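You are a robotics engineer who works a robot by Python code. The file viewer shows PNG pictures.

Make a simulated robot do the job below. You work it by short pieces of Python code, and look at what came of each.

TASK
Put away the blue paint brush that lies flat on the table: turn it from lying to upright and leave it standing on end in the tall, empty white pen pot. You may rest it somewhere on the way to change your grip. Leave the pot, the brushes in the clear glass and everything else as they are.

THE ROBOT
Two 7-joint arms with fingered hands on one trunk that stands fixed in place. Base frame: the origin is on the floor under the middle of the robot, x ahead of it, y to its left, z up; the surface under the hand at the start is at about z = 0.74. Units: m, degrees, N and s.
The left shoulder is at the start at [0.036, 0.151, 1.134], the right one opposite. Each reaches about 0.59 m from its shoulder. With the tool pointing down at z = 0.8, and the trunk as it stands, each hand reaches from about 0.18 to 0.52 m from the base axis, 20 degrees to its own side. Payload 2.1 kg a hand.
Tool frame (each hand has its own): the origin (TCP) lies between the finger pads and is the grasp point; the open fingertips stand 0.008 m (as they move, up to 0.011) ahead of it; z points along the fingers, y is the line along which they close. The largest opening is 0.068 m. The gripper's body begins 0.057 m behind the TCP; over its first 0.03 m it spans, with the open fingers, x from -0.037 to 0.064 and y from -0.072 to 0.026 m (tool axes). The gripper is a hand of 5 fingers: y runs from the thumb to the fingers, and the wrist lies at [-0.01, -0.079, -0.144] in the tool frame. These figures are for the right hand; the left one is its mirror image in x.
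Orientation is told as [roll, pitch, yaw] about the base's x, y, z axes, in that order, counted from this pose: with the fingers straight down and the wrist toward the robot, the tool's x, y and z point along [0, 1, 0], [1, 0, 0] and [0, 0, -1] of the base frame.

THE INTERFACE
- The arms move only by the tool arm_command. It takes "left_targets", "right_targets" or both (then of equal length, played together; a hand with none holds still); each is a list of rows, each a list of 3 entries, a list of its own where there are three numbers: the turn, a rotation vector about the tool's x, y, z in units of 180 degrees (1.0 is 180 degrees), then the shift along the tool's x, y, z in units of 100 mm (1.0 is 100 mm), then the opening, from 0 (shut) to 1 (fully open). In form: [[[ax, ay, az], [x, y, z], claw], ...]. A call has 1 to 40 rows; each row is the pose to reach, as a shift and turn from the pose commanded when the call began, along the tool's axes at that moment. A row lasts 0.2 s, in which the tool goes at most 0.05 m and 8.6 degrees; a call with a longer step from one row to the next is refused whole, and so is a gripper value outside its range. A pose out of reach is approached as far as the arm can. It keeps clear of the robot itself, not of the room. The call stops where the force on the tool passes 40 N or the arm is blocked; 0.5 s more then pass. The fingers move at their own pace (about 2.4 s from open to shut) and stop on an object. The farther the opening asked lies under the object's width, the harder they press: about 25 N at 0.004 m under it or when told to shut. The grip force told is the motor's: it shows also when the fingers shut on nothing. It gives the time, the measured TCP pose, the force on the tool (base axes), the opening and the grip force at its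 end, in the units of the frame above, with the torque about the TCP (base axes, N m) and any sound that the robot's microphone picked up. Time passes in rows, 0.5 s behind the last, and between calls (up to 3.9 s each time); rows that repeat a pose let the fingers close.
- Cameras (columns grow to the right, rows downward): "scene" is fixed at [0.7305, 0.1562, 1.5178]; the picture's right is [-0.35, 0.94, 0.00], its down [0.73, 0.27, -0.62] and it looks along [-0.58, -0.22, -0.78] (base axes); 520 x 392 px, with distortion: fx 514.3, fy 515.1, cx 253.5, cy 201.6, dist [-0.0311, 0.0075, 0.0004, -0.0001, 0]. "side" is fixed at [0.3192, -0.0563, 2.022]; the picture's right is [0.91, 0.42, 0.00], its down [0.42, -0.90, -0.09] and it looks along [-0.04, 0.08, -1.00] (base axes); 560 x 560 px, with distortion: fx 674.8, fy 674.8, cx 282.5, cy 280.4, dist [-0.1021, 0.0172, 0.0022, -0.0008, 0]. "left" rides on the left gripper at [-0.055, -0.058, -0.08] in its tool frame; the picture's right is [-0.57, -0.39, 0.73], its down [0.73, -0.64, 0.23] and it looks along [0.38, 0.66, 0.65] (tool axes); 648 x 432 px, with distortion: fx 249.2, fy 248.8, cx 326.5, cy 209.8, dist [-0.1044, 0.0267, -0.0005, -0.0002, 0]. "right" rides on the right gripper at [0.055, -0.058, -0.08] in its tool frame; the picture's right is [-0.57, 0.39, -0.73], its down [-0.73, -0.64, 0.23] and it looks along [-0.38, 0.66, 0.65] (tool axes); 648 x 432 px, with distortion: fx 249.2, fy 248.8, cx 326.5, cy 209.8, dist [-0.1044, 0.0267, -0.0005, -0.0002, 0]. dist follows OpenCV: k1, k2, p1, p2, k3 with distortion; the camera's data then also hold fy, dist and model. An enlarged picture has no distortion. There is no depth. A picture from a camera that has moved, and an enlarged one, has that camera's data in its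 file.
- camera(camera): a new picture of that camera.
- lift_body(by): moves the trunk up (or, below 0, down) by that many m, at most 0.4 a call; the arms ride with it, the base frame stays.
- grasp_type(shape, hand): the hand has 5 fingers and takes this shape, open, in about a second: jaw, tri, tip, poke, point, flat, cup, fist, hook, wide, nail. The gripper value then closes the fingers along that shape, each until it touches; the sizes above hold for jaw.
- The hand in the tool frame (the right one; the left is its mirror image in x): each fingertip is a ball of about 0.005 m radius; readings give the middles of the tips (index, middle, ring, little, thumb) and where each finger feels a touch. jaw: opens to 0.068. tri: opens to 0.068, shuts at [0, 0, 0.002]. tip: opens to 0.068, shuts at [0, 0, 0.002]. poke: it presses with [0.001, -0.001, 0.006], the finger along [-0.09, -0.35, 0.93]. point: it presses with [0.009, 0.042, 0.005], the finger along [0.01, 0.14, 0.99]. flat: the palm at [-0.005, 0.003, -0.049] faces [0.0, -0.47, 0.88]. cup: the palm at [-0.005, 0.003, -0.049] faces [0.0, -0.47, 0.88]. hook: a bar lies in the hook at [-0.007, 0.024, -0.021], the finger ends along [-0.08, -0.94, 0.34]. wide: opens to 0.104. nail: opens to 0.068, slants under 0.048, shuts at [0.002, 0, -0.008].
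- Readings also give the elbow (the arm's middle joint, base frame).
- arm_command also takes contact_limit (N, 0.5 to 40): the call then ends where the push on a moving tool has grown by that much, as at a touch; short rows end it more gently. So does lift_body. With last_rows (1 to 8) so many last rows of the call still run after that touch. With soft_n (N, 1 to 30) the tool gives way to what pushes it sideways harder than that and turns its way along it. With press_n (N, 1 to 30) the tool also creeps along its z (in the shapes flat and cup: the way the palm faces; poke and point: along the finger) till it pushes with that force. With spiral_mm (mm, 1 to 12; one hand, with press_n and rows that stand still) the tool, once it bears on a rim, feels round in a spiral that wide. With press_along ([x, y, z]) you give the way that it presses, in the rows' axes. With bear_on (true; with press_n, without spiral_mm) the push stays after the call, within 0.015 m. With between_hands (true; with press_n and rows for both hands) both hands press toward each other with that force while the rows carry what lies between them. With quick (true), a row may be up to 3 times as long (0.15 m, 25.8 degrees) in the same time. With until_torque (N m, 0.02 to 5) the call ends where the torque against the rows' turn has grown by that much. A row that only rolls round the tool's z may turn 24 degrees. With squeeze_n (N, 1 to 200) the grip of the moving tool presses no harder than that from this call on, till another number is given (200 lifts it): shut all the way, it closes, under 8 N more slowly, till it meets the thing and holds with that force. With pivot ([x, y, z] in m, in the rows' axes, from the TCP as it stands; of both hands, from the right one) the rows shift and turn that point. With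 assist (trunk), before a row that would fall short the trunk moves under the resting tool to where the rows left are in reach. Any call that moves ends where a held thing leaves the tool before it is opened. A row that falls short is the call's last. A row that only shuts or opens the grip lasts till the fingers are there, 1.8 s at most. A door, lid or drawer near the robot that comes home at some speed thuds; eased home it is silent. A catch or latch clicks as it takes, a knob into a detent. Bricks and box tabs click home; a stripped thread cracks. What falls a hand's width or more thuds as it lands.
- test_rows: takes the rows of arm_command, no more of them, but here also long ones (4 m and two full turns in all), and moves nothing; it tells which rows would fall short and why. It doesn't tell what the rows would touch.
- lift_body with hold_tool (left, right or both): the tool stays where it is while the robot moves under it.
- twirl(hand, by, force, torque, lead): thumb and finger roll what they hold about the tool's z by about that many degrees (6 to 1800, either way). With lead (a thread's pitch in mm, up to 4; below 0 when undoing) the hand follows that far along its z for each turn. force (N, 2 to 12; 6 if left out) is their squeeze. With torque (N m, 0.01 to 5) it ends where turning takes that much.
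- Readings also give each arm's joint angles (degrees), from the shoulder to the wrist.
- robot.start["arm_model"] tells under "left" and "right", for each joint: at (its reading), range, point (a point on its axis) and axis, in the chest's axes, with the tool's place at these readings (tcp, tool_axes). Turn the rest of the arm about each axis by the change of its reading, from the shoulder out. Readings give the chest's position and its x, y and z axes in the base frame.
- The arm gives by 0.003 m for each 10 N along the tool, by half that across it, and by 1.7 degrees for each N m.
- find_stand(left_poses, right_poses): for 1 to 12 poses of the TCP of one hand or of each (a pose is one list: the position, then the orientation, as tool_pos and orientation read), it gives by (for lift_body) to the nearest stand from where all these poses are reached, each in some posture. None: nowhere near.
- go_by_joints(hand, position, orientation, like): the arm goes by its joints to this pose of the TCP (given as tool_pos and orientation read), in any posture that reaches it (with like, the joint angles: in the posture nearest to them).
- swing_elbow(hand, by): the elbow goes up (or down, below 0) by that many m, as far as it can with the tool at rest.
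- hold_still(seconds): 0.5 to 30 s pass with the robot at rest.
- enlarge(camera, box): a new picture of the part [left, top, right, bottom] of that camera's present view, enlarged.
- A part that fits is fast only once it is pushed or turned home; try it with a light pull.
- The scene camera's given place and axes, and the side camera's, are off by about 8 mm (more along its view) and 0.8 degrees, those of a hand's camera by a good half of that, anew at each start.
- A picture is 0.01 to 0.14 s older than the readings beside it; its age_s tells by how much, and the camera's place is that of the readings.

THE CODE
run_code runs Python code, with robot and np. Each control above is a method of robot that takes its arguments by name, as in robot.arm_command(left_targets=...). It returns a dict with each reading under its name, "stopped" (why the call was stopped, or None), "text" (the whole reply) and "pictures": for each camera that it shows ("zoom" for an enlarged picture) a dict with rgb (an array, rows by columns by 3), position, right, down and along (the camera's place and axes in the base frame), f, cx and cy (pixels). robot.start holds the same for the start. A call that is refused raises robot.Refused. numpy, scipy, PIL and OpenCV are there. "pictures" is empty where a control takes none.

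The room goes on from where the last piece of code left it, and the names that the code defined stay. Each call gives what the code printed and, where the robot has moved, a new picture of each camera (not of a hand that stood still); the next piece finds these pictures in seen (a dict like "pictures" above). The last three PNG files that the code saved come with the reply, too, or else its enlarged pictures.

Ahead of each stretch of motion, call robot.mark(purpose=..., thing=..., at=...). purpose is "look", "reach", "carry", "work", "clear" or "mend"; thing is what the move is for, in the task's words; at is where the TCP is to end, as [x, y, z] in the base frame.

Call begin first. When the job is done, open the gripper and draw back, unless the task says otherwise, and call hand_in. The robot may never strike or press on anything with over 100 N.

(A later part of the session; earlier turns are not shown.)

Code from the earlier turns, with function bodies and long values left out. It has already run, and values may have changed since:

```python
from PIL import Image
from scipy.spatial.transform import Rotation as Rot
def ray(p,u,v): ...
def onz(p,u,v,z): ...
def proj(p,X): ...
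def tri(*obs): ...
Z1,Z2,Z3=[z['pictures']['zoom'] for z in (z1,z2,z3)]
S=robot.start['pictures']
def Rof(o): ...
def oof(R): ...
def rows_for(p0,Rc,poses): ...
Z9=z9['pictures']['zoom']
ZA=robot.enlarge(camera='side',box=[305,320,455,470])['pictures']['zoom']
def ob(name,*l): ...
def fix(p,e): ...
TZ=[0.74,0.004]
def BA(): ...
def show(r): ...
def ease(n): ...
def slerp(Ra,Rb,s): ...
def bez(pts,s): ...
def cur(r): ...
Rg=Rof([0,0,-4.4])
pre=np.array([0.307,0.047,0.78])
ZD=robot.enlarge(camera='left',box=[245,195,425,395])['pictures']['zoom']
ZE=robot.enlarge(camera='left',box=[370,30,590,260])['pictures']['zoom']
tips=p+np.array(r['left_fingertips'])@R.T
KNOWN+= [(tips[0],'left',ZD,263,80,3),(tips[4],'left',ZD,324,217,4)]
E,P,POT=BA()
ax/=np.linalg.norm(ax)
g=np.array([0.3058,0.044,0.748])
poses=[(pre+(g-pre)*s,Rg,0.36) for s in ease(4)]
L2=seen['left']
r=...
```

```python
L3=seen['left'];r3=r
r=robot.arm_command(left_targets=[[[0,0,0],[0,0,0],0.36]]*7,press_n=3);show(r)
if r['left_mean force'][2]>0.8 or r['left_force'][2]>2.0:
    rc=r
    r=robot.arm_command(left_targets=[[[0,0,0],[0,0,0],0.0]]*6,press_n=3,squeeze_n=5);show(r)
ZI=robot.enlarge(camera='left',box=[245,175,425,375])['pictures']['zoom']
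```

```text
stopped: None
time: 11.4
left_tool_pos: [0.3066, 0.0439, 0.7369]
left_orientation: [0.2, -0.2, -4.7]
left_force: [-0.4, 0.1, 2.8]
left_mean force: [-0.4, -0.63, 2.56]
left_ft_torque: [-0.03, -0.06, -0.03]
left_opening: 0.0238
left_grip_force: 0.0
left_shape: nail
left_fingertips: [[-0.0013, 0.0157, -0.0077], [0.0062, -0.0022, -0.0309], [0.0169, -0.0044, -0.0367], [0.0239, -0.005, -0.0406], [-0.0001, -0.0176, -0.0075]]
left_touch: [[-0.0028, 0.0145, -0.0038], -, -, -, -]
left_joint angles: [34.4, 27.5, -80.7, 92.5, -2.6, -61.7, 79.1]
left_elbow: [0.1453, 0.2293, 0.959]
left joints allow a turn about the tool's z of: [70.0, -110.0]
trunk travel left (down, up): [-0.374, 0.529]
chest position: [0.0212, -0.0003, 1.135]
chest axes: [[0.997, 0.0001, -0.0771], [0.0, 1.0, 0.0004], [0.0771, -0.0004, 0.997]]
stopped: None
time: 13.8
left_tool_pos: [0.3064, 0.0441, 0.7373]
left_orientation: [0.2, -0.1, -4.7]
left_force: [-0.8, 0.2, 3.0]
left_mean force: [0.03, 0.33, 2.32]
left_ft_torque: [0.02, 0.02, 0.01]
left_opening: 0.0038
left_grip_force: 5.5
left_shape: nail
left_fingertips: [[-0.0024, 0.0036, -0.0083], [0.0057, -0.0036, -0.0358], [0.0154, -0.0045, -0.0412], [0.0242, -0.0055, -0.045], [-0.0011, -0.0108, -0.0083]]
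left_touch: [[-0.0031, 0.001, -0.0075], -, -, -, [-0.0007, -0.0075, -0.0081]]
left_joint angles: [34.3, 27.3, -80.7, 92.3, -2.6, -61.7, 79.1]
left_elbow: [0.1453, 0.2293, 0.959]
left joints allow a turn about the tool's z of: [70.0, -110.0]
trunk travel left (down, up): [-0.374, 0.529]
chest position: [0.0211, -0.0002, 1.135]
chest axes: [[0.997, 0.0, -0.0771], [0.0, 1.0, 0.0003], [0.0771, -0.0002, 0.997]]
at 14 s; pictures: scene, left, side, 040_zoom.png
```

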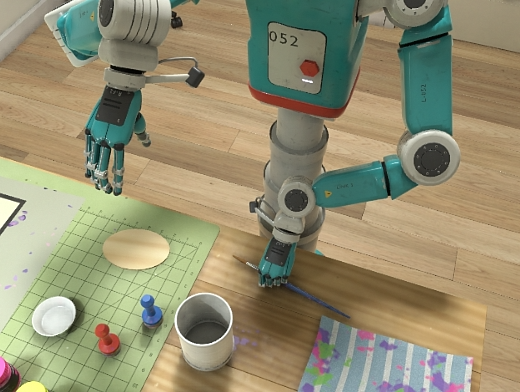

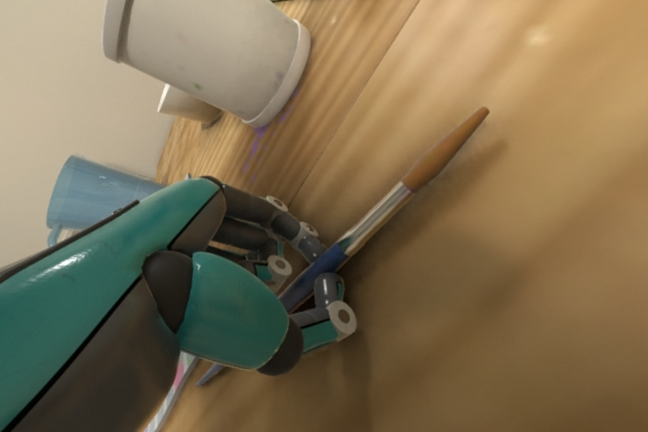

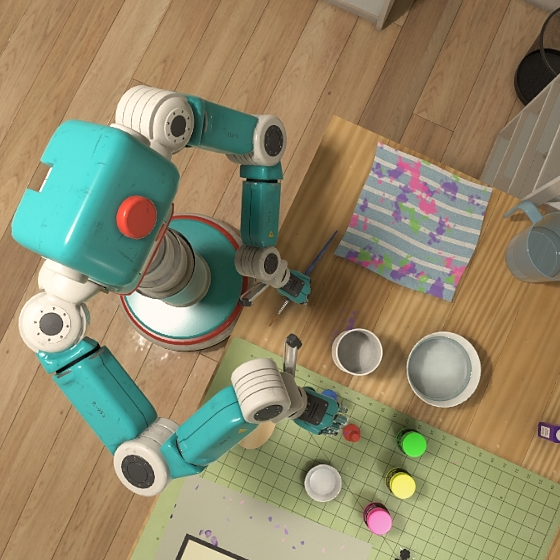

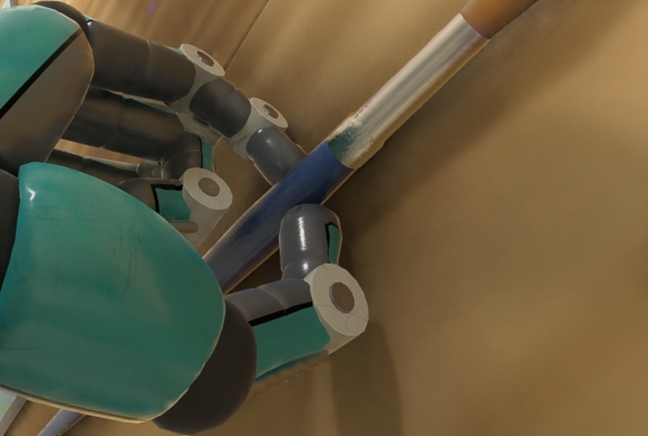

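```python
L4=seen['left'];r4=r
p,R=cur(r)
robot.mark(purpose='carry',thing='blue paint brush',at=(p+[0,0,0.064]).tolist())
poses=[(p+[0,0,0.008*i],R,0) for i in range(1,9)]
r=robot.arm_command(left_targets=rows_for(p,R,poses));show(r)
ZJ=robot.enlarge(camera='left',box=[245,175,425,375])['pictures']['zoom']
ZK=robot.enlarge(camera='scene',box=[205,205,385,340])['pictures']['zoom']
ZL=robot.enlarge(camera='side',box=[245,210,375,340])['pictures']['zoom']
```

```text
stopped: None
time: 15.8
left_tool_pos: [0.3057, 0.0448, 0.7998]
left_orientation: [0.2, -0.1, -4.6]
left_force: [-0.3, 0.6, 0.0]
left_ft_torque: [0.01, 0.01, 0.0]
left_opening: 0.0031
left_grip_force: 4.9
left_shape: nail
left_fingertips: [[-0.0013, 0.0024, -0.0086], [0.0063, -0.0012, -0.038], [0.0157, -0.0043, -0.042], [0.0237, -0.0041, -0.0466], [-0.0011, -0.0108, -0.0083]]
left_touch: [[-0.0022, 0.0013, -0.0077], -, -, -, [-0.001, -0.0083, -0.0076]]
left_joint angles: [37.9, 32.6, -76.9, 110.8, 4.3, -75.7, 74.3]
left_elbow: [0.1513, 0.2445, 0.9718]
left joints allow a turn about the tool's z of: [60.0, -90.0]
trunk travel left (down, up): [-0.374, 0.529]
chest position: [0.0216, -0.0001, 1.135]
chest axes: [[0.997, 0.0, -0.0775], [0.0, 1.0, 0.0002], [0.0775, -0.0002, 0.997]]
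at 16 s; pictures: scene, left, side, 043_zoom.png, 044_zoom.png, 045_zoom.png
```

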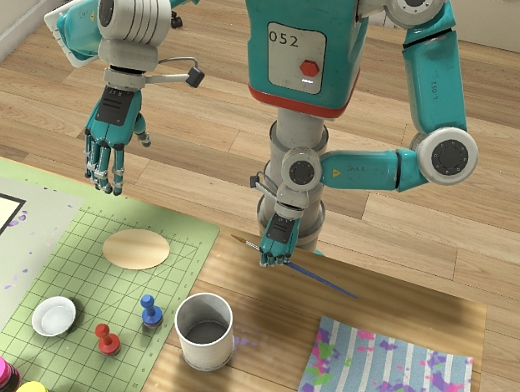

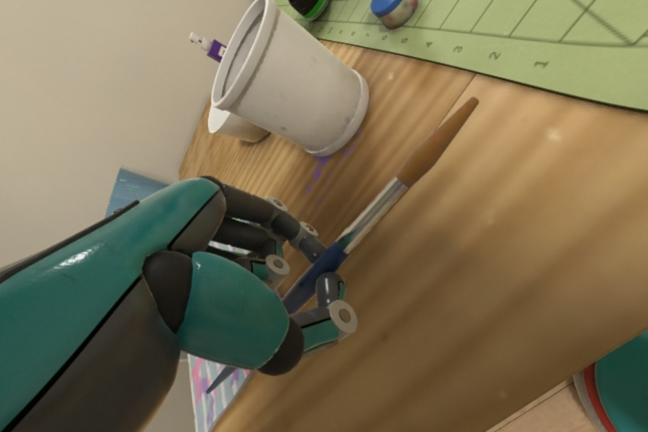

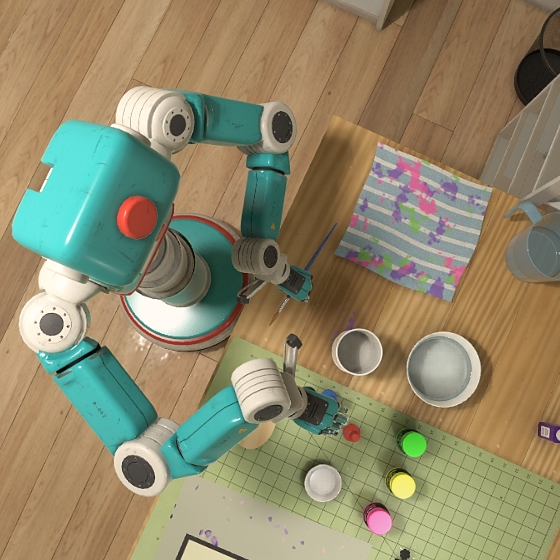

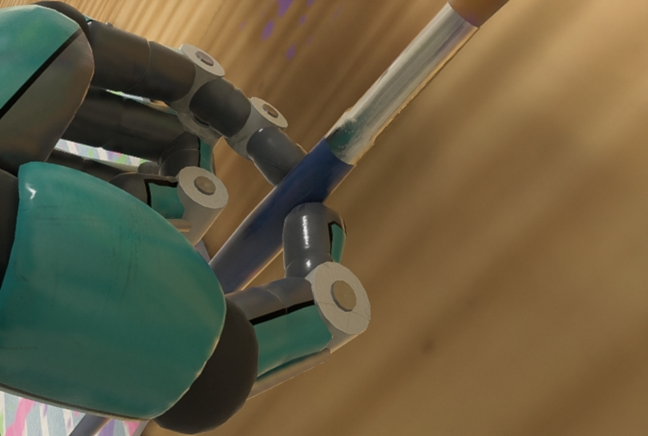

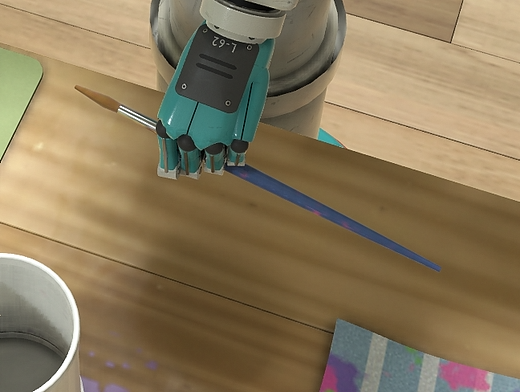

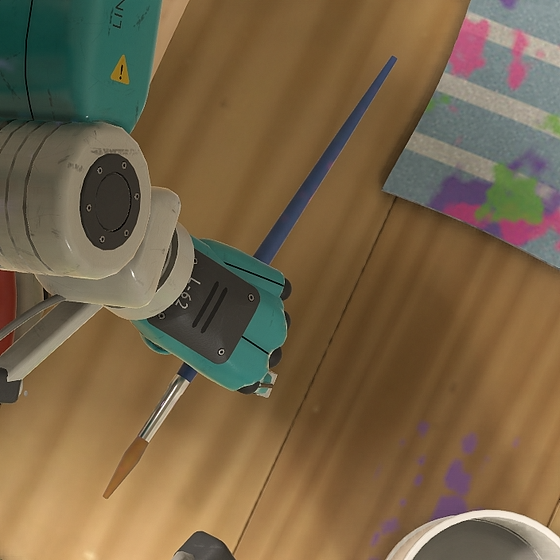

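```python
L5=seen['left'];r5=r
TZ[:]=[0.740,0.001]
ob('s1',('left',L5,476,73),('left',L2,436,3))
ob('t_fl2',('left',L5,554,133),('left',L2,541,57),('left',L3,537,42))
ob('tip',('left',L2,458,109),('left',L3,449,98))
ob('end',('left',L2,210,401),('left',L3,201,402))
ob('h_end',('left',L5,208,392),('scene',ZK,440,270),('side',ZL,395,57))
ob('h_tip',('left',L5,476,99),('scene',ZK,75,87),('side',ZL,105,497))
ob('h_fer2',('left',L5,403,183),('scene',ZK,119,109),('side',ZL,143,439))
E,P,POT=BA()
p,R=cur(r)
for n in('h_end','h_tip','h_fer2'): print(n,(R.T@(P[n]-p)).round(4))
```

```text
cost 40.272354707447 max 4.932757373432159
side [ 3.2 -2.1  4.4] [0.2  0.19 0.24]
scene [8.3 4.6 6.6] [-0.35  0.36 -0.1 ]
left [ 1.6 -1.1  6.2] [0.16 0.94 0.23]
right [ 2.9 -2.2 -7.5] [ 0.07  0.   -0.11]
rim [ 0.4512 -0.0077  0.8381  0.0411] [0.0016 0.0014 0.0019 0.0003] table 0.7412 0.0015
blue [ 0.4443 -0.1039  0.8222] [0.0017 0.0016 0.0022]
cl1 [0.3423 0.1455 0.7459] [0.0016 0.0014 0.0024]
cl2 [0.584  0.1546 0.746 ] [0.0027 0.002  0.004 ]
end [0.3193 0.192  0.7434] [0.0016 0.0015 0.0016]
fer [0.3063 0.0275 0.7467] [0.0014 0.0013 0.0016]
fer2 [ 0.3039 -0.0032  0.7471] [0.0014 0.0013 0.0018]
fleck [ 0.4139 -0.0567  0.7416] [0.0016 0.0014 0.0016]
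green [ 0.6124 -0.1166  0.8055] [0.0021 0.0019 0.0022]
h_end [0.323  0.1908 0.8005] [0.0016 0.0015 0.0017]
h_fer2 [ 0.2936 -0.0017  0.8122] [0.0014 0.0013 0.0017]
h_tip [ 0.2895 -0.0307  0.8139] [0.0014 0.0013 0.0017]
pink [ 0.72   -0.1236  0.7346] [0.0046 0.0031 0.005 ]
red [ 0.5086 -0.146   0.8191] [0.0019 0.0017 0.0032]
s1 [ 0.3493 -0.0736  0.7413] [0.0015 0.0014 0.0016]
s2 [ 0.4696 -0.0736  0.7411] [0.0017 0.0015 0.0017]
s3 [ 0.5898 -0.0735  0.7414] [0.002  0.0018 0.0018]
t_fl2 [ 0.293  -0.0562  0.7415] [0.0014 0.0014 0.0017]
tip [ 0.3015 -0.0315  0.7483] [0.0014 0.0013 0.0017]
h_end [ 1.469e-01  5.500e-03 -1.000e-04]
h_tip [-0.0765 -0.01   -0.0144]
h_fer2 [-0.0473 -0.0083 -0.0126]
at 16 s; pictures: none, as the robot has not moved
```

```python
p,R=cur(r)
e_t=R.T@(P['h_end']-p);t_t=R.T@(P['h_tip']-p);d_t=(e_t-t_t)/np.linalg.norm(e_t-t_t)
def align(R,d_t,w):
    a=R@d_t;c=np.cross(a,w);return Rot.from_rotvec(c/np.linalg.norm(c)*np.arctan2(np.linalg.norm(c),a@w)).as_matrix()@R
Ru=align(Rof([-90,0,20]),d_t,np.array([0,0,-1.]))
C=np.array([0.451,-0.008])
above=np.r_[C,0.862]-Ru@e_t;low=np.r_[C,0.745]-Ru@e_t
print(oof(Ru),above,low)
ctrl=[p,p+[0,0,0.12],[0.37,0.03,above[2]+0.02],above]
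poses=[(bez(ctrl,s),slerp(R,Ru,s),0) for s in ease(24)]
ok=True
for q,Q,_ in poses:
    pts=np.array([q+Q@(e_t*a+t_t*(1-a)) for a in np.linspace(0,1,12)])
    dr=np.maximum(np.linalg.norm(pts[:,:2]-C,axis=1)-0.042,0);dz=np.maximum(pts[:,2]-0.838,0)
    cl=np.hypot(dr,dz).min();ok&=(cl>0.02 and pts[:,2].min()>0.78)
    print(q.round(3),pts[-1].round(3),round(cl,3))
t=robot.test_rows(left_targets=rows_for(p,R,poses+[(low,Ru,0)]));print(t['text'])
if ok and 'every row is in reach' in t['text']:
    robot.mark(purpose='carry',thing='blue paint brush',at=above.tolist())
    r=robot.arm_command(left_targets=rows_for(p,R,poses));show(r)
    ZM=robot.enlarge(camera='scene',box=[130,190,330,385])['pictures']['zoom']
    ZN=robot.enlarge(camera='side',box=[310,290,410,390])['pictures']['zoom']
    ZO=robot.enlarge(camera='right',box=[40,20,320,250])['pictures']['zoom']
```

```text
[-86.3401914    3.96710987  20.12679468] [ 0.45864571 -0.01532429  1.00864802] [ 0.45864571 -0.01532429  0.89164802]
[0.306 0.045 0.802] [0.323 0.191 0.801] 0.114
[0.306 0.045 0.807] [0.322 0.191 0.803] 0.114
[0.306 0.045 0.815] [0.321 0.191 0.806] 0.114
[0.307 0.045 0.826] [0.32  0.19  0.811] 0.113
[0.308 0.044 0.84 ] [0.319 0.189 0.816] 0.113
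[0.31  0.044 0.855] [0.319 0.187 0.821] 0.114
[0.314 0.043 0.871] [0.32  0.183 0.827] 0.117
[0.318 0.042 0.889] [0.322 0.178 0.834] 0.122
[0.324 0.04  0.907] [0.325 0.171 0.84 ] 0.126
[0.331 0.038 0.924] [0.33  0.162 0.846] 0.129
[0.339 0.035 0.941] [0.336 0.151 0.851] 0.129
[0.349 0.032 0.957] [0.344 0.139 0.856] 0.125
[0.36  0.028 0.971] [0.353 0.125 0.861] 0.118
[0.371 0.024 0.983] [0.363 0.11  0.864] 0.106
[0.383 0.019 0.993] [0.374 0.094 0.867] 0.091
[0.395 0.014 1.   ] [0.386 0.078 0.868] 0.072
[0.407 0.009 1.006] [0.398 0.062 0.869] 0.055
[0.419 0.004 1.009] [0.41  0.046 0.868] 0.04
[ 4.300e-01 -1.000e-03  1.011e+00] [0.421 0.031 0.868] 0.031
[ 0.439 -0.006  1.011] [0.431 0.018 0.866] 0.028
[ 0.447 -0.01   1.011] [0.439 0.007 0.865] 0.027
[ 0.453 -0.013  1.01 ] [ 0.445 -0.001  0.863] 0.025
[ 0.457 -0.015  1.009] [ 0.45  -0.006  0.862] 0.024
[ 0.459 -0.015  1.009] [ 0.451 -0.008  0.862] 0.024
every row is in reach
left fingertips at the last pose, as now bent (base frame): [[0.46, -0.007, 0.894], [0.444, 0.018, 0.888], [0.44, 0.023, 0.879], [0.438, 0.027, 0.871], [0.446, -0.012, 0.894]]
stopped: None
time: 21.1
left_tool_pos: [0.4605, -0.0148, 1.0075]
left_orientation: [-86.4, 3.9, 20.2]
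left_force: [-0.2, 0.2, -0.4]
left_ft_torque: [0.0, 0.01, -0.02]
left_opening: 0.002
left_grip_force: 5.1
left_shape: nail
left_fingertips: [[-0.0031, 0.0035, -0.0068], [0.0063, -0.0012, -0.038], [0.0157, -0.0043, -0.042], [0.0237, -0.0041, -0.0466], [-0.0001, -0.0108, -0.0081]]
left_touch: [[-0.0026, 0.0007, -0.0077], -, -, -, [-0.0009, -0.0074, -0.0082]]
left_joint angles: [37.5, 18.8, -37.7, 94.0, 19.7, -24.6, 105.7]
left_elbow: [0.1686, 0.206, 0.9689]
left joints allow a turn about the tool's z of: [80.0, -120.0]
trunk travel left (down, up): [-0.374, 0.529]
chest position: [0.0215, -0.0012, 1.1357]
chest axes: [[0.997, 0.0, -0.0776], [0.0, 1.0, 0.0003], [0.0776, -0.0003, 0.997]]
at 21 s; pictures: scene, left, side, 049_zoom.png, 050_zoom.png, 051_zoom.png
```

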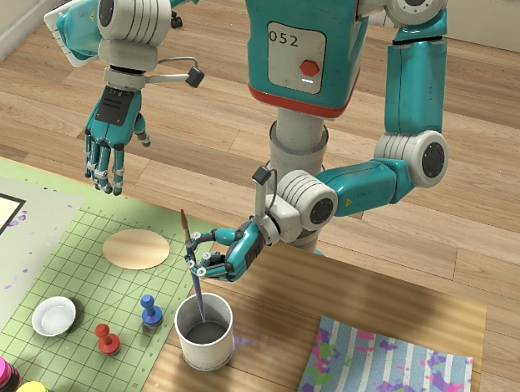

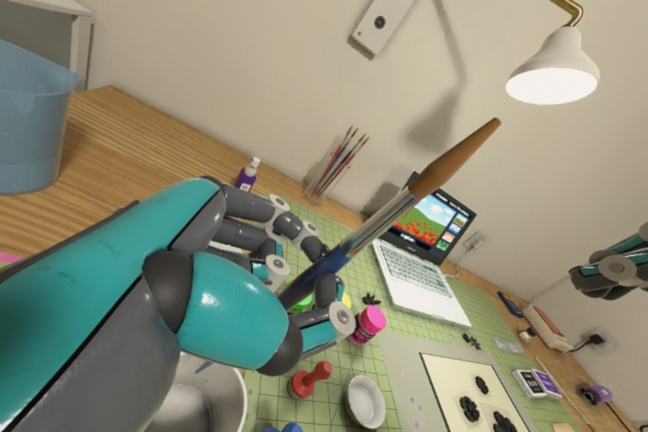

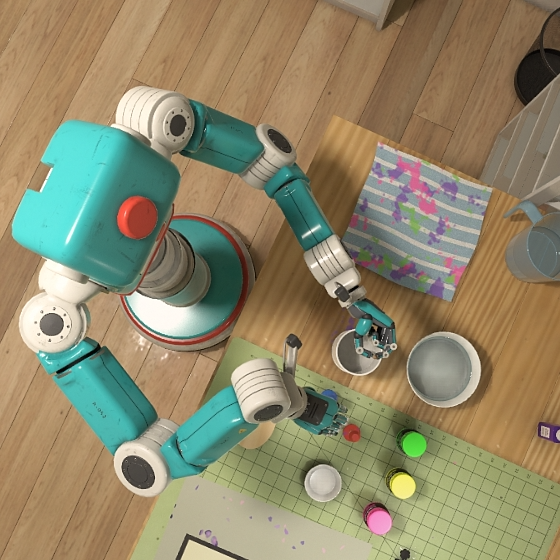

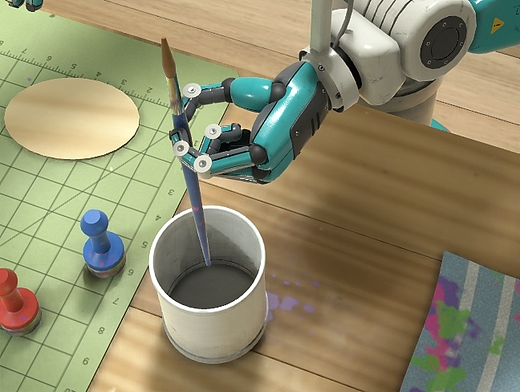

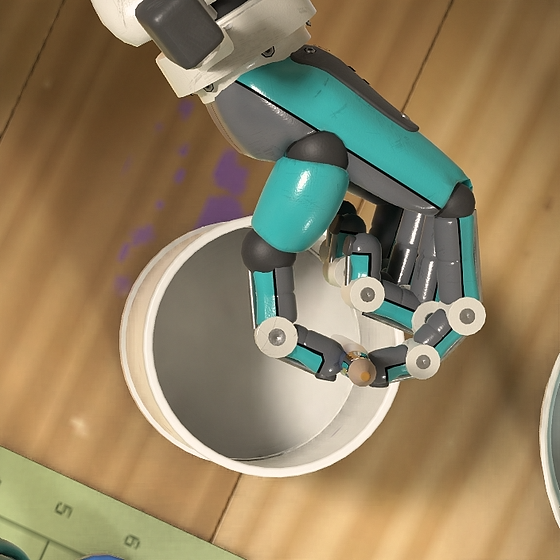

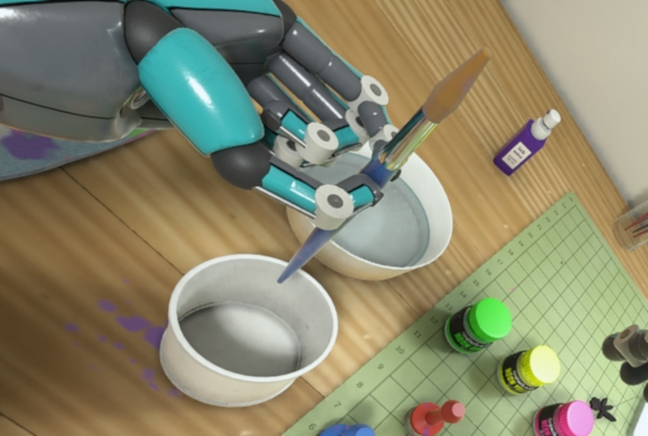

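```python
L6=seen['left'];r6=r
ob('u_end',('scene',ZM,209,266),('right',ZO,280,282))
ob('u_tip',('scene',ZM,163,38),('right',ZO,487,50),('left',L6,498,120),('side',ZN,366,375))
E,P,POT=BA()
p,R=cur(r)
for n in('u_end','u_tip'): print(n,(R.T@(P[n]-p)).round(4))
print(np.linalg.norm(P['u_end']-P['u_tip']))
# inner floor height from its far edge
q=fix(Z9,E['scene'])
for z in (0.74,0.745,0.75,0.755): print(z,[round(float(np.linalg.norm(onz(q,u,v,z)[:2]-POT[:2])),4) for u,v in[(270,152),(270,144)]])
print('inner rim',[round(float(np.linalg.norm(onz(fix(ZA,E['side']),u,v,POT[2])[:2]-POT[:2])),4) for u,v in[(119,118),(280,118),(199,38),(200,198)]])
```

```text
cost 41.205711876334576 max 4.949530055159339
side [-0.  -2.1  4.4] [0.19 0.31 0.27]
scene [9.1 2.4 6.8] [-0.42  0.3  -0.01]
left [ 1.5 -1.4  5.1] [0.18 0.96 0.24]
right [ 4.5 -1.5 -8.2] [ 0.05 -0.1  -0.07]
rim [ 0.4504 -0.0083  0.8394  0.041 ] [0.0013 0.0009 0.0016 0.0003] table 0.7422 0.0014
blue [ 0.4435 -0.1045  0.8235] [0.0014 0.0013 0.002 ]
cl1 [0.3418 0.1448 0.7468] [0.0015 0.0011 0.0023]
cl2 [0.583  0.1538 0.7478] [0.0026 0.0018 0.0038]
end [0.3188 0.1913 0.7442] [0.0015 0.0011 0.0014]
fer [0.3057 0.0269 0.7477] [0.0013 0.0009 0.0014]
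fer2 [ 0.3033 -0.0038  0.7481] [0.0013 0.0009 0.0016]
fleck [ 0.4131 -0.0573  0.7426] [0.0014 0.001  0.0014]
green [ 0.6115 -0.1172  0.8067] [0.0019 0.0016 0.0021]
h_end [0.3224 0.1901 0.8013] [0.0015 0.0011 0.0015]
h_fer2 [ 0.2929 -0.0023  0.8132] [0.0013 0.001  0.0014]
h_tip [ 0.2888 -0.0312  0.815 ] [0.0013 0.001  0.0014]
pink [ 0.7186 -0.1241  0.7363] [0.0043 0.0029 0.0048]
red [ 0.5076 -0.1466  0.8207] [0.0017 0.0015 0.0031]
s1 [ 0.3485 -0.0741  0.7423] [0.0014 0.0011 0.0014]
s2 [ 0.4688 -0.0743  0.7422] [0.0015 0.0012 0.0016]
s3 [ 0.589  -0.0743  0.7425] [0.0017 0.0015 0.0016]
t_fl2 [ 0.2924 -0.0567  0.7425] [0.0013 0.0011 0.0015]
tip [ 0.3008 -0.032   0.7494] [0.0013 0.0009 0.0015]
u_end [4.637e-01 2.000e-04 8.592e-01] [0.0014 0.001  0.0019]
u_tip [ 0.4463 -0.0154  1.0862] [0.0012 0.0009 0.0013]
u_end [ 0.148   0.0183 -0.0036]
u_tip [-0.0772 -0.0189 -0.0092]
0.22821838413088874
0.74 [0.0415, 0.0449]
0.745 [0.0392, 0.0425]
0.75 [0.0368, 0.0402]
0.755 [0.0345, 0.0378]
inner rim [0.0381, 0.0381, 0.0372, 0.0381]
at 21 s; pictures: none, as the robot has not moved
```

```python
p,R=cur(r)
e_t=R.T@(P['u_end']-p);t_t=R.T@(P['u_tip']-p);d_t=(e_t-t_t)/np.linalg.norm(e_t-t_t)
C=POT[:2].copy()
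u=np.array([np.sin(np.radians(12)),-np.cos(np.radians(12)),0]);th=np.radians(16)
up=u*np.sin(th)+np.array([0,0,np.cos(th)])
Rf=align(Ru,d_t,-up)
F=np.r_[C,0.746]
near=F+0.012*up-Rf@e_t;fin=F-Rf@e_t
e0=above+Ru@e_t
poses=[]
for s in ease(14):
    Q=slerp(Ru,Rf,s);e=e0+(F+0.012*up-e0)*s
    poses.append((e-Q@e_t,Q,0))
    d=-(Q@d_t);x=e+d*(0.838-e[2])/d[2]
    print((e-Q@e_t).round(3),e.round(3),np.linalg.norm(x[:2]-C).round(3))
t=robot.test_rows(left_targets=rows_for(above,Ru,poses+[(fin-0.006*up,Rf,0)]));print(oof(Rf),t['text'])
if 'every row is in reach' in t['text']:
    robot.mark(purpose='carry',thing='blue paint brush',at=fin.tolist())
    r=robot.arm_command(left_targets=rows_for(above,Ru,poses));show(r)
    if r['stopped'] is None and r['left_force'][2]<1.8:
        r=robot.arm_command(left_targets=rows_for(near,Rf,[(near-up*0.002*i,Rf,0) for i in range(1,10)]),contact_limit=1.5);show(r)
    ZP=robot.enlarge(camera='scene',box=[130,235,290,385])['pictures']['zoom']
    ZQ=robot.enlarge(camera='side',box=[310,305,410,405])['pictures']['zoom']
    ZR=robot.enlarge(camera='right',box=[40,70,280,260])['pictures']['zoom']
```

```text
[ 0.459 -0.016  1.007] [ 0.462 -0.     0.859] 0.016
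[ 0.459 -0.018  1.003] [ 0.461 -0.001  0.855] 0.015
[ 0.46  -0.02   0.996] [ 0.46  -0.002  0.848] 0.013
[ 0.46  -0.024  0.988] [ 0.46  -0.003  0.84 ] 0.011
[ 0.461 -0.027  0.978] [ 0.459 -0.004  0.83 ] 0.009
[ 0.462 -0.032  0.966] [ 0.458 -0.005  0.82 ] 0.007
[ 0.463 -0.036  0.955] [ 0.456 -0.006  0.809] 0.006
[ 0.464 -0.04   0.943] [ 0.455 -0.007  0.798] 0.008
[ 0.465 -0.044  0.932] [ 0.454 -0.008  0.788] 0.012
[ 0.466 -0.048  0.921] [ 0.453 -0.009  0.778] 0.016
[ 0.467 -0.051  0.912] [ 0.452 -0.01   0.77 ] 0.02
[ 0.467 -0.054  0.905] [ 0.452 -0.011  0.763] 0.023
[ 0.468 -0.056  0.901] [ 0.451 -0.011  0.759] 0.026
[ 0.468 -0.056  0.899] [ 0.451 -0.012  0.758] 0.026
[-72.65766973   6.65963389  22.80764394] every row is in reach
left fingertips at the last pose, as now bent (base frame): [[0.469, -0.045, 0.886], [0.452, -0.018, 0.887], [0.446, -0.012, 0.879], [0.443, -0.007, 0.873], [0.455, -0.049, 0.885]]
stopped: None
time: 24.7
left_tool_pos: [0.4701, -0.0567, 0.8988]
left_orientation: [-72.5, 6.6, 22.9]
left_force: [-0.2, 0.5, 0.4]
left_ft_torque: [0.0, 0.01, 0.0]
left_opening: 0.0032
left_grip_force: 4.7
left_shape: nail
left_fingertips: [[-0.0049, 0.0024, -0.0085], [0.0063, -0.0012, -0.038], [0.0157, -0.0043, -0.042], [0.0237, -0.0041, -0.0466], [-0.0037, -0.0114, -0.0087]]
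left_touch: [[-0.0035, 0.0008, -0.0078], -, -, -, [-0.0029, -0.0085, -0.0085]]
left_joint angles: [37.3, 5.7, -42.6, 69.0, 8.0, -19.9, 103.0]
left_elbow: [0.1724, 0.1526, 0.9594]
left joints allow a turn about the tool's z of: [50.0, -90.0]
trunk travel left (down, up): [-0.374, 0.529]
chest position: [0.0227, 0.0003, 1.1353]
chest axes: [[0.997, 0.0001, -0.078], [0.0, 1.0, 0.0007], [0.078, -0.0007, 0.997]]
stopped: stopped in row 9 (left hand): the force on the tool changed by as much as was asked; the commanded pose now lies on the row's line, as far along as the tool got
time: 27.1
left_tool_pos: [0.467, -0.053, 0.8856]
left_orientation: [-72.5, 6.5, 22.9]
left_force: [0.8, 0.2, 1.7]
left_ft_torque: [0.0, 0.01, -0.03]
left_opening: 0.0034
left_grip_force: 5.3
left_shape: nail
left_fingertips: [[-0.0031, 0.0033, -0.0079], [0.0063, -0.0012, -0.038], [0.0157, -0.0043, -0.042], [0.0237, -0.0041, -0.0466], [-0.0037, -0.0114, -0.0087]]
left_touch: [[-0.0033, 0.001, -0.0073], -, -, -, [-0.0035, -0.0083, -0.0087]]
left_joint angles: [36.6, 5.5, -42.5, 66.2, 8.1, -16.7, 102.3]
left_elbow: [0.1716, 0.1566, 0.9584]
left joints allow a turn about the tool's z of: [40.0, -90.0]
trunk travel left (down, up): [-0.374, 0.53]
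chest position: [0.0225, 0.0003, 1.1353]
chest axes: [[0.997, 0.0001, -0.0778], [0.0, 1.0, 0.0007], [0.0778, -0.0007, 0.997]]
stopped in row 9 (left hand): the force on the tool changed by as much as was asked; the commanded pose now lies on the row's line, as far along as the tool got
at 27 s; pictures: scene, left, side, 056_zoom.png, 057_zoom.png, 058_zoom.png
```

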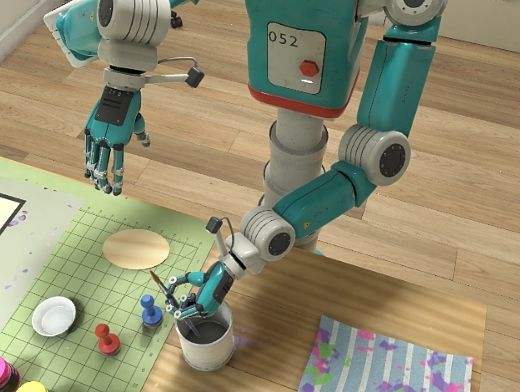

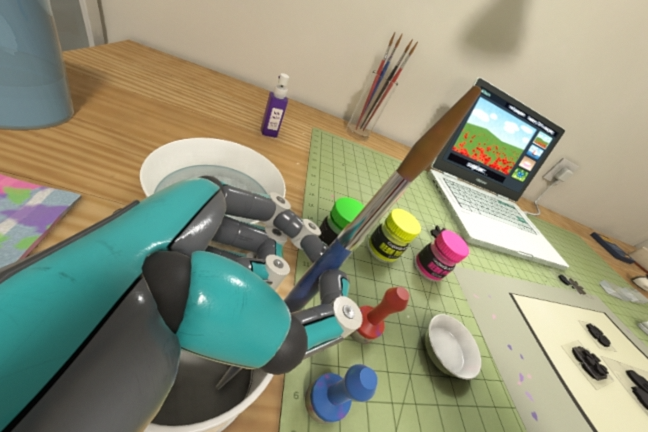

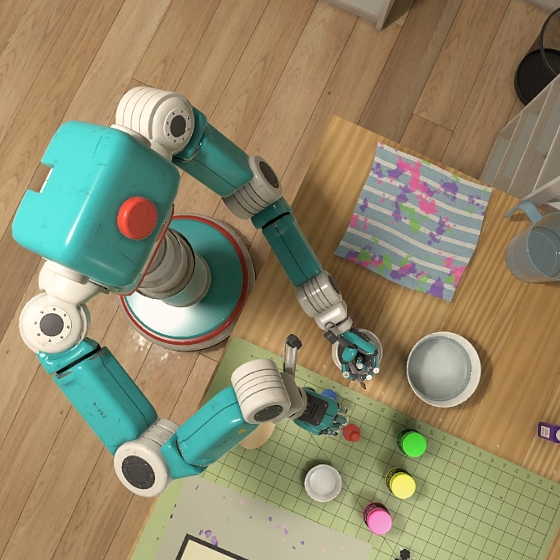

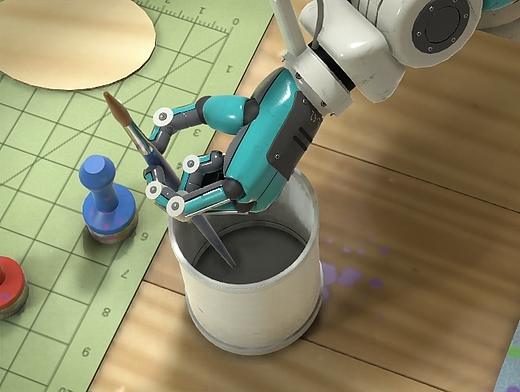

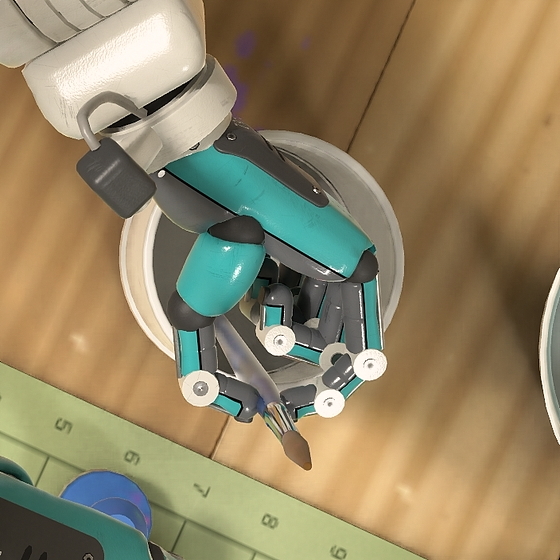

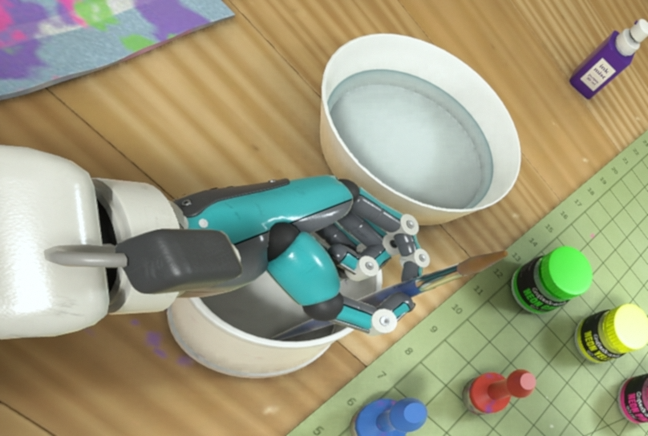

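```python
L7=seen['left'];r7=r
fe=tri((fix(ZP,E['scene']),235,267),(fix(L7,E['left']),218,387))
ft=tri((fix(ZP,E['scene']),105,93),(fix(L7,E['left']),479,87),(fix(ZQ,E['side']),309,467),(fix(ZR,E['right']),505,254))
print(fe,ft,np.linalg.norm(ft[0]-fe[0]))
d=ft[0]-fe[0];d/=np.linalg.norm(d);x=fe[0]+d*(0.838-fe[0][2])/d[2]
print('lean',np.degrees(np.arccos(d[2])),'foot',fe[0][:2]-C,'at rim',x[:2]-C,np.linalg.norm(x[:2]-C))
ZS=robot.enlarge(camera='left',box=[140,330,300,432])['pictures']['zoom']
```

```text
(array([ 0.4442, -0.0243,  0.748 ]), [0.0006, 0.0006]) (array([ 0.4673, -0.0614,  0.9667]), [0.0003, 0.0006, 0.0009, 0.0011]) 0.22302401216012593
lean 11.300806992846164 foot [-0.00619756 -0.01597958] at rim [ 0.00330861 -0.03124707] 0.031421746047602325
at 27 s; pictures: 060_zoom.png
```

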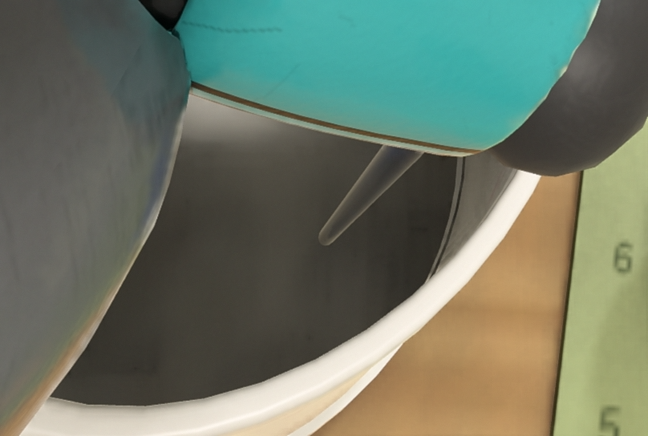

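```python
p,R=cur(r)
robot.mark(purpose='clear',thing='blue paint brush',at=p.tolist())
r=robot.arm_command(left_targets=[[[0,0,0],[0,0,0],0.9]]);show(r)
ZP=robot.enlarge(camera='scene',box=[130,235,290,385])['pictures']['zoom']
ZQ=robot.enlarge(camera='side',box=[310,305,410,405])['pictures']['zoom']
ZR=robot.enlarge(camera='right',box=[40,70,280,260])['pictures']['zoom']
```

```text
stopped: None
time: 28.6
left_tool_pos: [0.4673, -0.0529, 0.8855]
left_orientation: [-72.5, 6.5, 22.9]
left_force: [-0.9, 0.9, 0.3]
left_mean force: [-0.16, 0.14, 0.52]
left_ft_torque: [0.03, -0.01, -0.03]
left_opening: 0.0608
left_grip_force: 0.1
left_shape: nail
left_fingertips: [[-0.0003, 0.0343, -0.0016], [0.0058, -0.0025, -0.0309], [0.0154, -0.0057, -0.037], [0.0236, -0.0068, -0.0405], [-0.0006, -0.0352, -0.0039]]
left_touch: [[0.0029, 0.0365, 0.0021], -, -, -, -]
left_joint angles: [36.6, 5.5, -42.5, 66.1, 8.1, -16.6, 102.3]
left_elbow: [0.1716, 0.1536, 0.9583]
left joints allow a turn about the tool's z of: [40.0, -90.0]
trunk travel left (down, up): [-0.374, 0.53]
chest position: [0.0225, 0.0003, 1.1353]
chest axes: [[0.997, 0.0001, -0.0778], [0.0, 1.0, 0.0007], [0.0778, -0.0007, 0.997]]
at 29 s; pictures: scene, left, side, 062_zoom.png, 063_zoom.png, 064_zoom.png
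```

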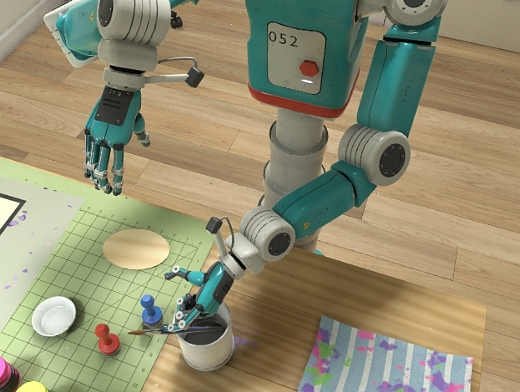

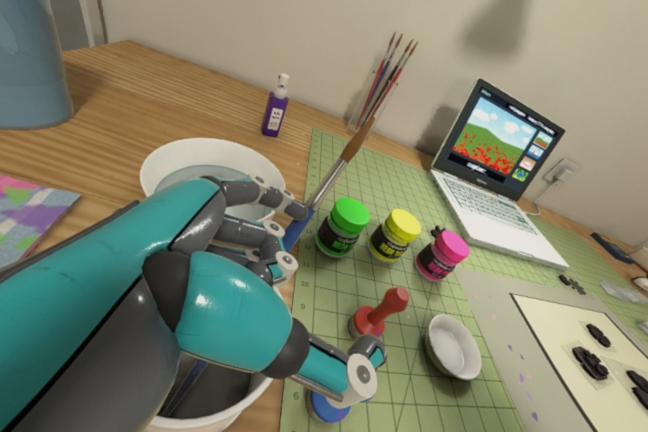

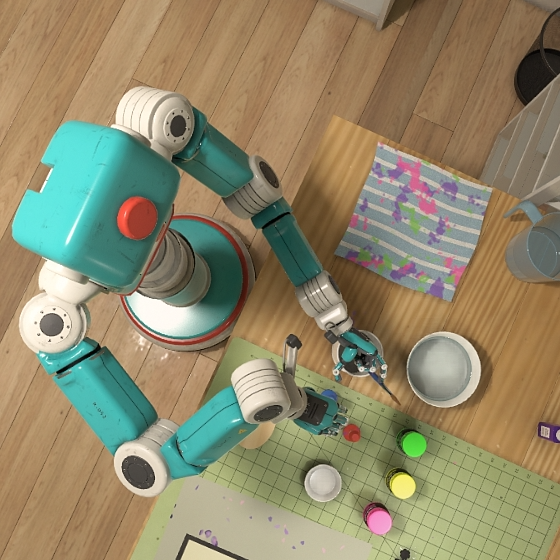

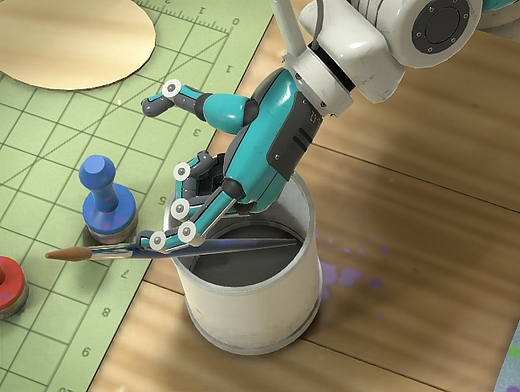

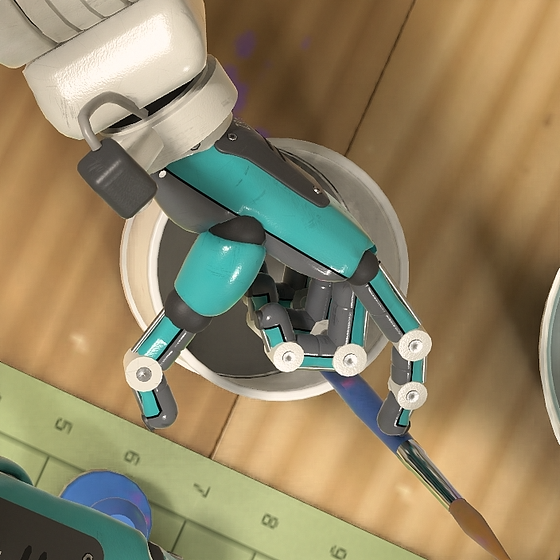

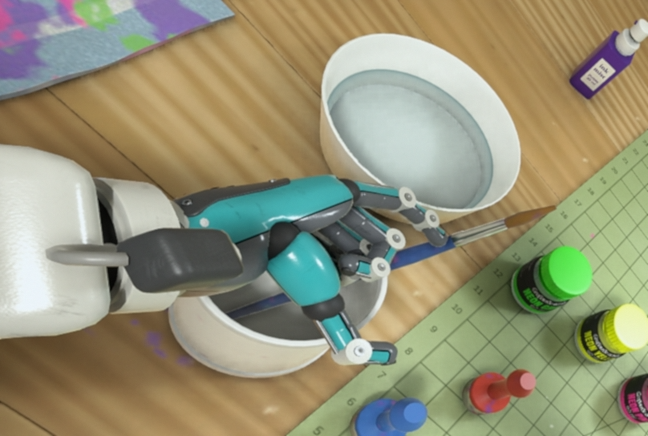

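```python
p,R=cur(r)
n=np.array([0.0029,0.0365,0.0021])-np.array(r['left_fingertips'][0]);n=R@n/np.linalg.norm(n);print('touch normal',n)
out=np.array([0.405,0.075,0.985])
poses=[(bez([p,p-n*0.03,out],s),R,0.9) for s in ease(14)]
t=robot.test_rows(left_targets=rows_for(p,R,poses));print(t['text'])
if 'every row is in reach' in t['text']:
    robot.mark(purpose='clear',thing='blue paint brush',at=out.tolist())
    r=robot.arm_command(left_targets=rows_for(p,R,poses));show(r)
    ZP=robot.enlarge(camera='scene',box=[110,265,270,385])['pictures']['zoom']
    ZQ=robot.enlarge(camera='side',box=[305,320,455,470])['pictures']['zoom']
    ZR=robot.enlarge(camera='right',box=[40,70,280,260])['pictures']['zoom']
```

```text
touch normal [ 0.48062962 -0.31639964 -0.81785478]
every row is in reach
left fingertips at the last pose, as now bent (base frame): [[0.437, 0.091, 0.981], [0.391, 0.103, 0.988], [0.385, 0.11, 0.981], [0.381, 0.115, 0.974], [0.372, 0.065, 0.989]]
stopped: None
time: 32.4
left_tool_pos: [0.4056, 0.0759, 0.983]
left_orientation: [-72.6, 6.6, 22.9]
left_force: [-0.2, 0.6, -1.2]
left_ft_torque: [0.01, 0.0, 0.04]
left_opening: 0.0608
left_grip_force: 0.0
left_shape: nail
left_fingertips: [[-0.0003, 0.0353, -0.0025], [0.0058, -0.0025, -0.0309], [0.0154, -0.0057, -0.037], [0.0236, -0.0068, -0.0405], [-0.0006, -0.0352, -0.0039]]
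left_joint angles: [26.9, 45.6, -33.3, 116.4, 29.9, -34.6, 107.1]
left_elbow: [0.12, 0.2972, 0.9918]
left joints allow a turn about the tool's z of: [360.0, -170.0]
trunk travel left (down, up): [-0.374, 0.53]
chest position: [0.0222, 0.0001, 1.1338]
chest axes: [[0.997, 0.0, -0.0775], [0.0, 1.0, -0.0003], [0.0775, 0.0003, 0.997]]
at 32 s; pictures: scene, left, side, 068_zoom.png, 069_zoom.png, 070_zoom.png
```

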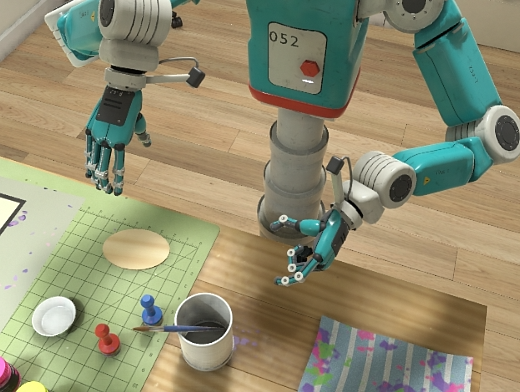

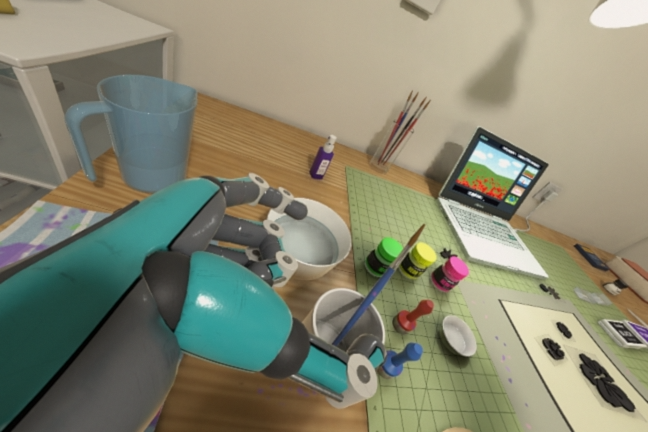

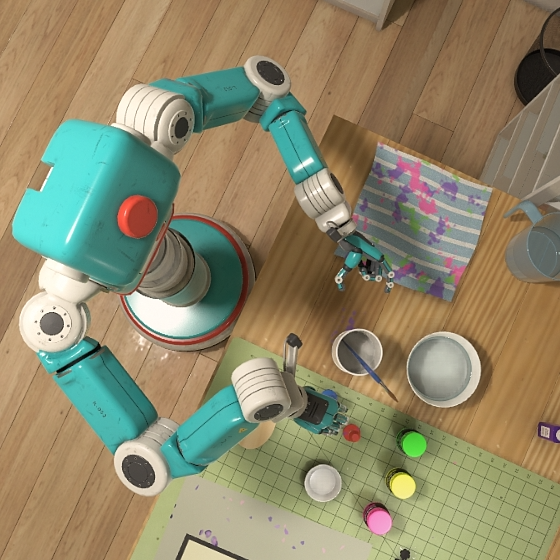

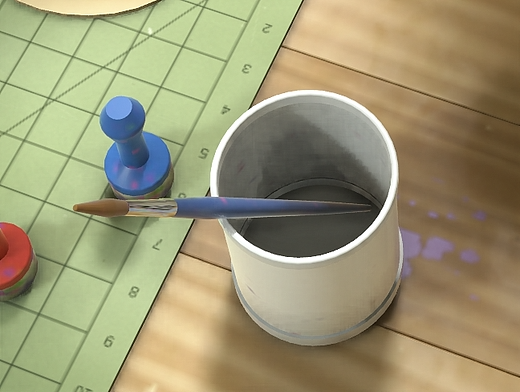

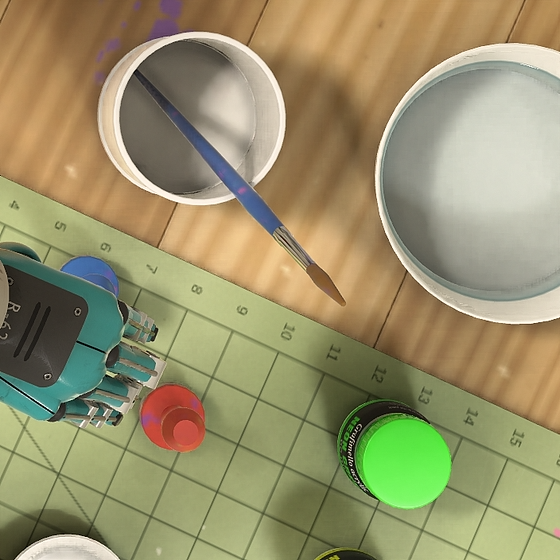

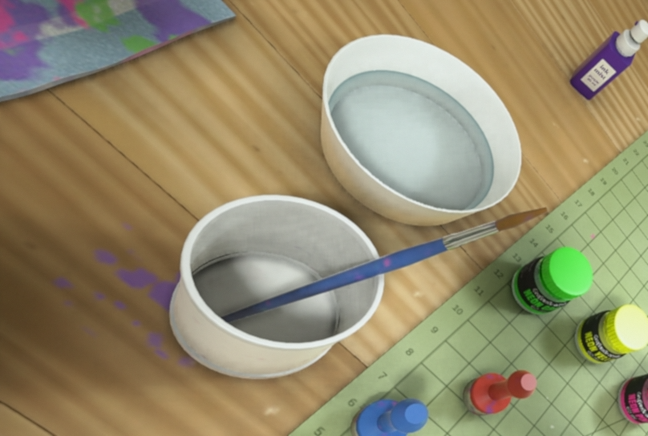

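```python
L8=seen['left']
fe=tri((fix(ZP,E['scene']),377,209),(fix(ZQ,E['side']),135,71))
ft=tri((fix(ZP,E['scene']),73,208),(fix(L8,E['left']),424,225),(fix(ZQ,E['side']),345,304),(fix(ZR,E['right']),546,210))
print(fe,ft,np.linalg.norm(ft[0]-fe[0]))
d=ft[0]-fe[0];d/=np.linalg.norm(d);x=fe[0]+d*(0.838-fe[0][2])/d[2]
print('lean',np.degrees(np.arccos(d[2])),'foot',fe[0][:2]-C,np.linalg.norm(fe[0][:2]-C),'at rim',x[:2]-C,np.linalg.norm(x[:2]-C))
a=S['side']['rgb'].astype(int);b=seen['side']['rgb'].astype(int)
Image.fromarray(np.clip(np.abs(a-b)*3,0,255).astype(np.uint8)).save('diff.png')
```

```text
(array([0.4196, 0.0058, 0.7493]), [0.0034, 0.0034]) (array([ 0.5296, -0.0596,  0.9306]), [0.0007, 0.0006, 0.0008, 0.0013]) 0.2219163130551695
lean 35.216919652710146 foot [-0.03079756  0.01412042] 0.03388032133500683 at rim [ 0.02301932 -0.01787616] 0.02914525553081294
at 32 s; pictures: diff.png
```

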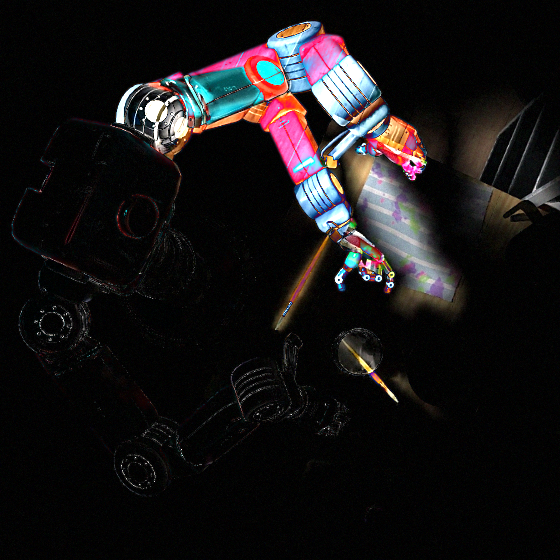

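Request:
hand_in()

```text
Handed in.
```

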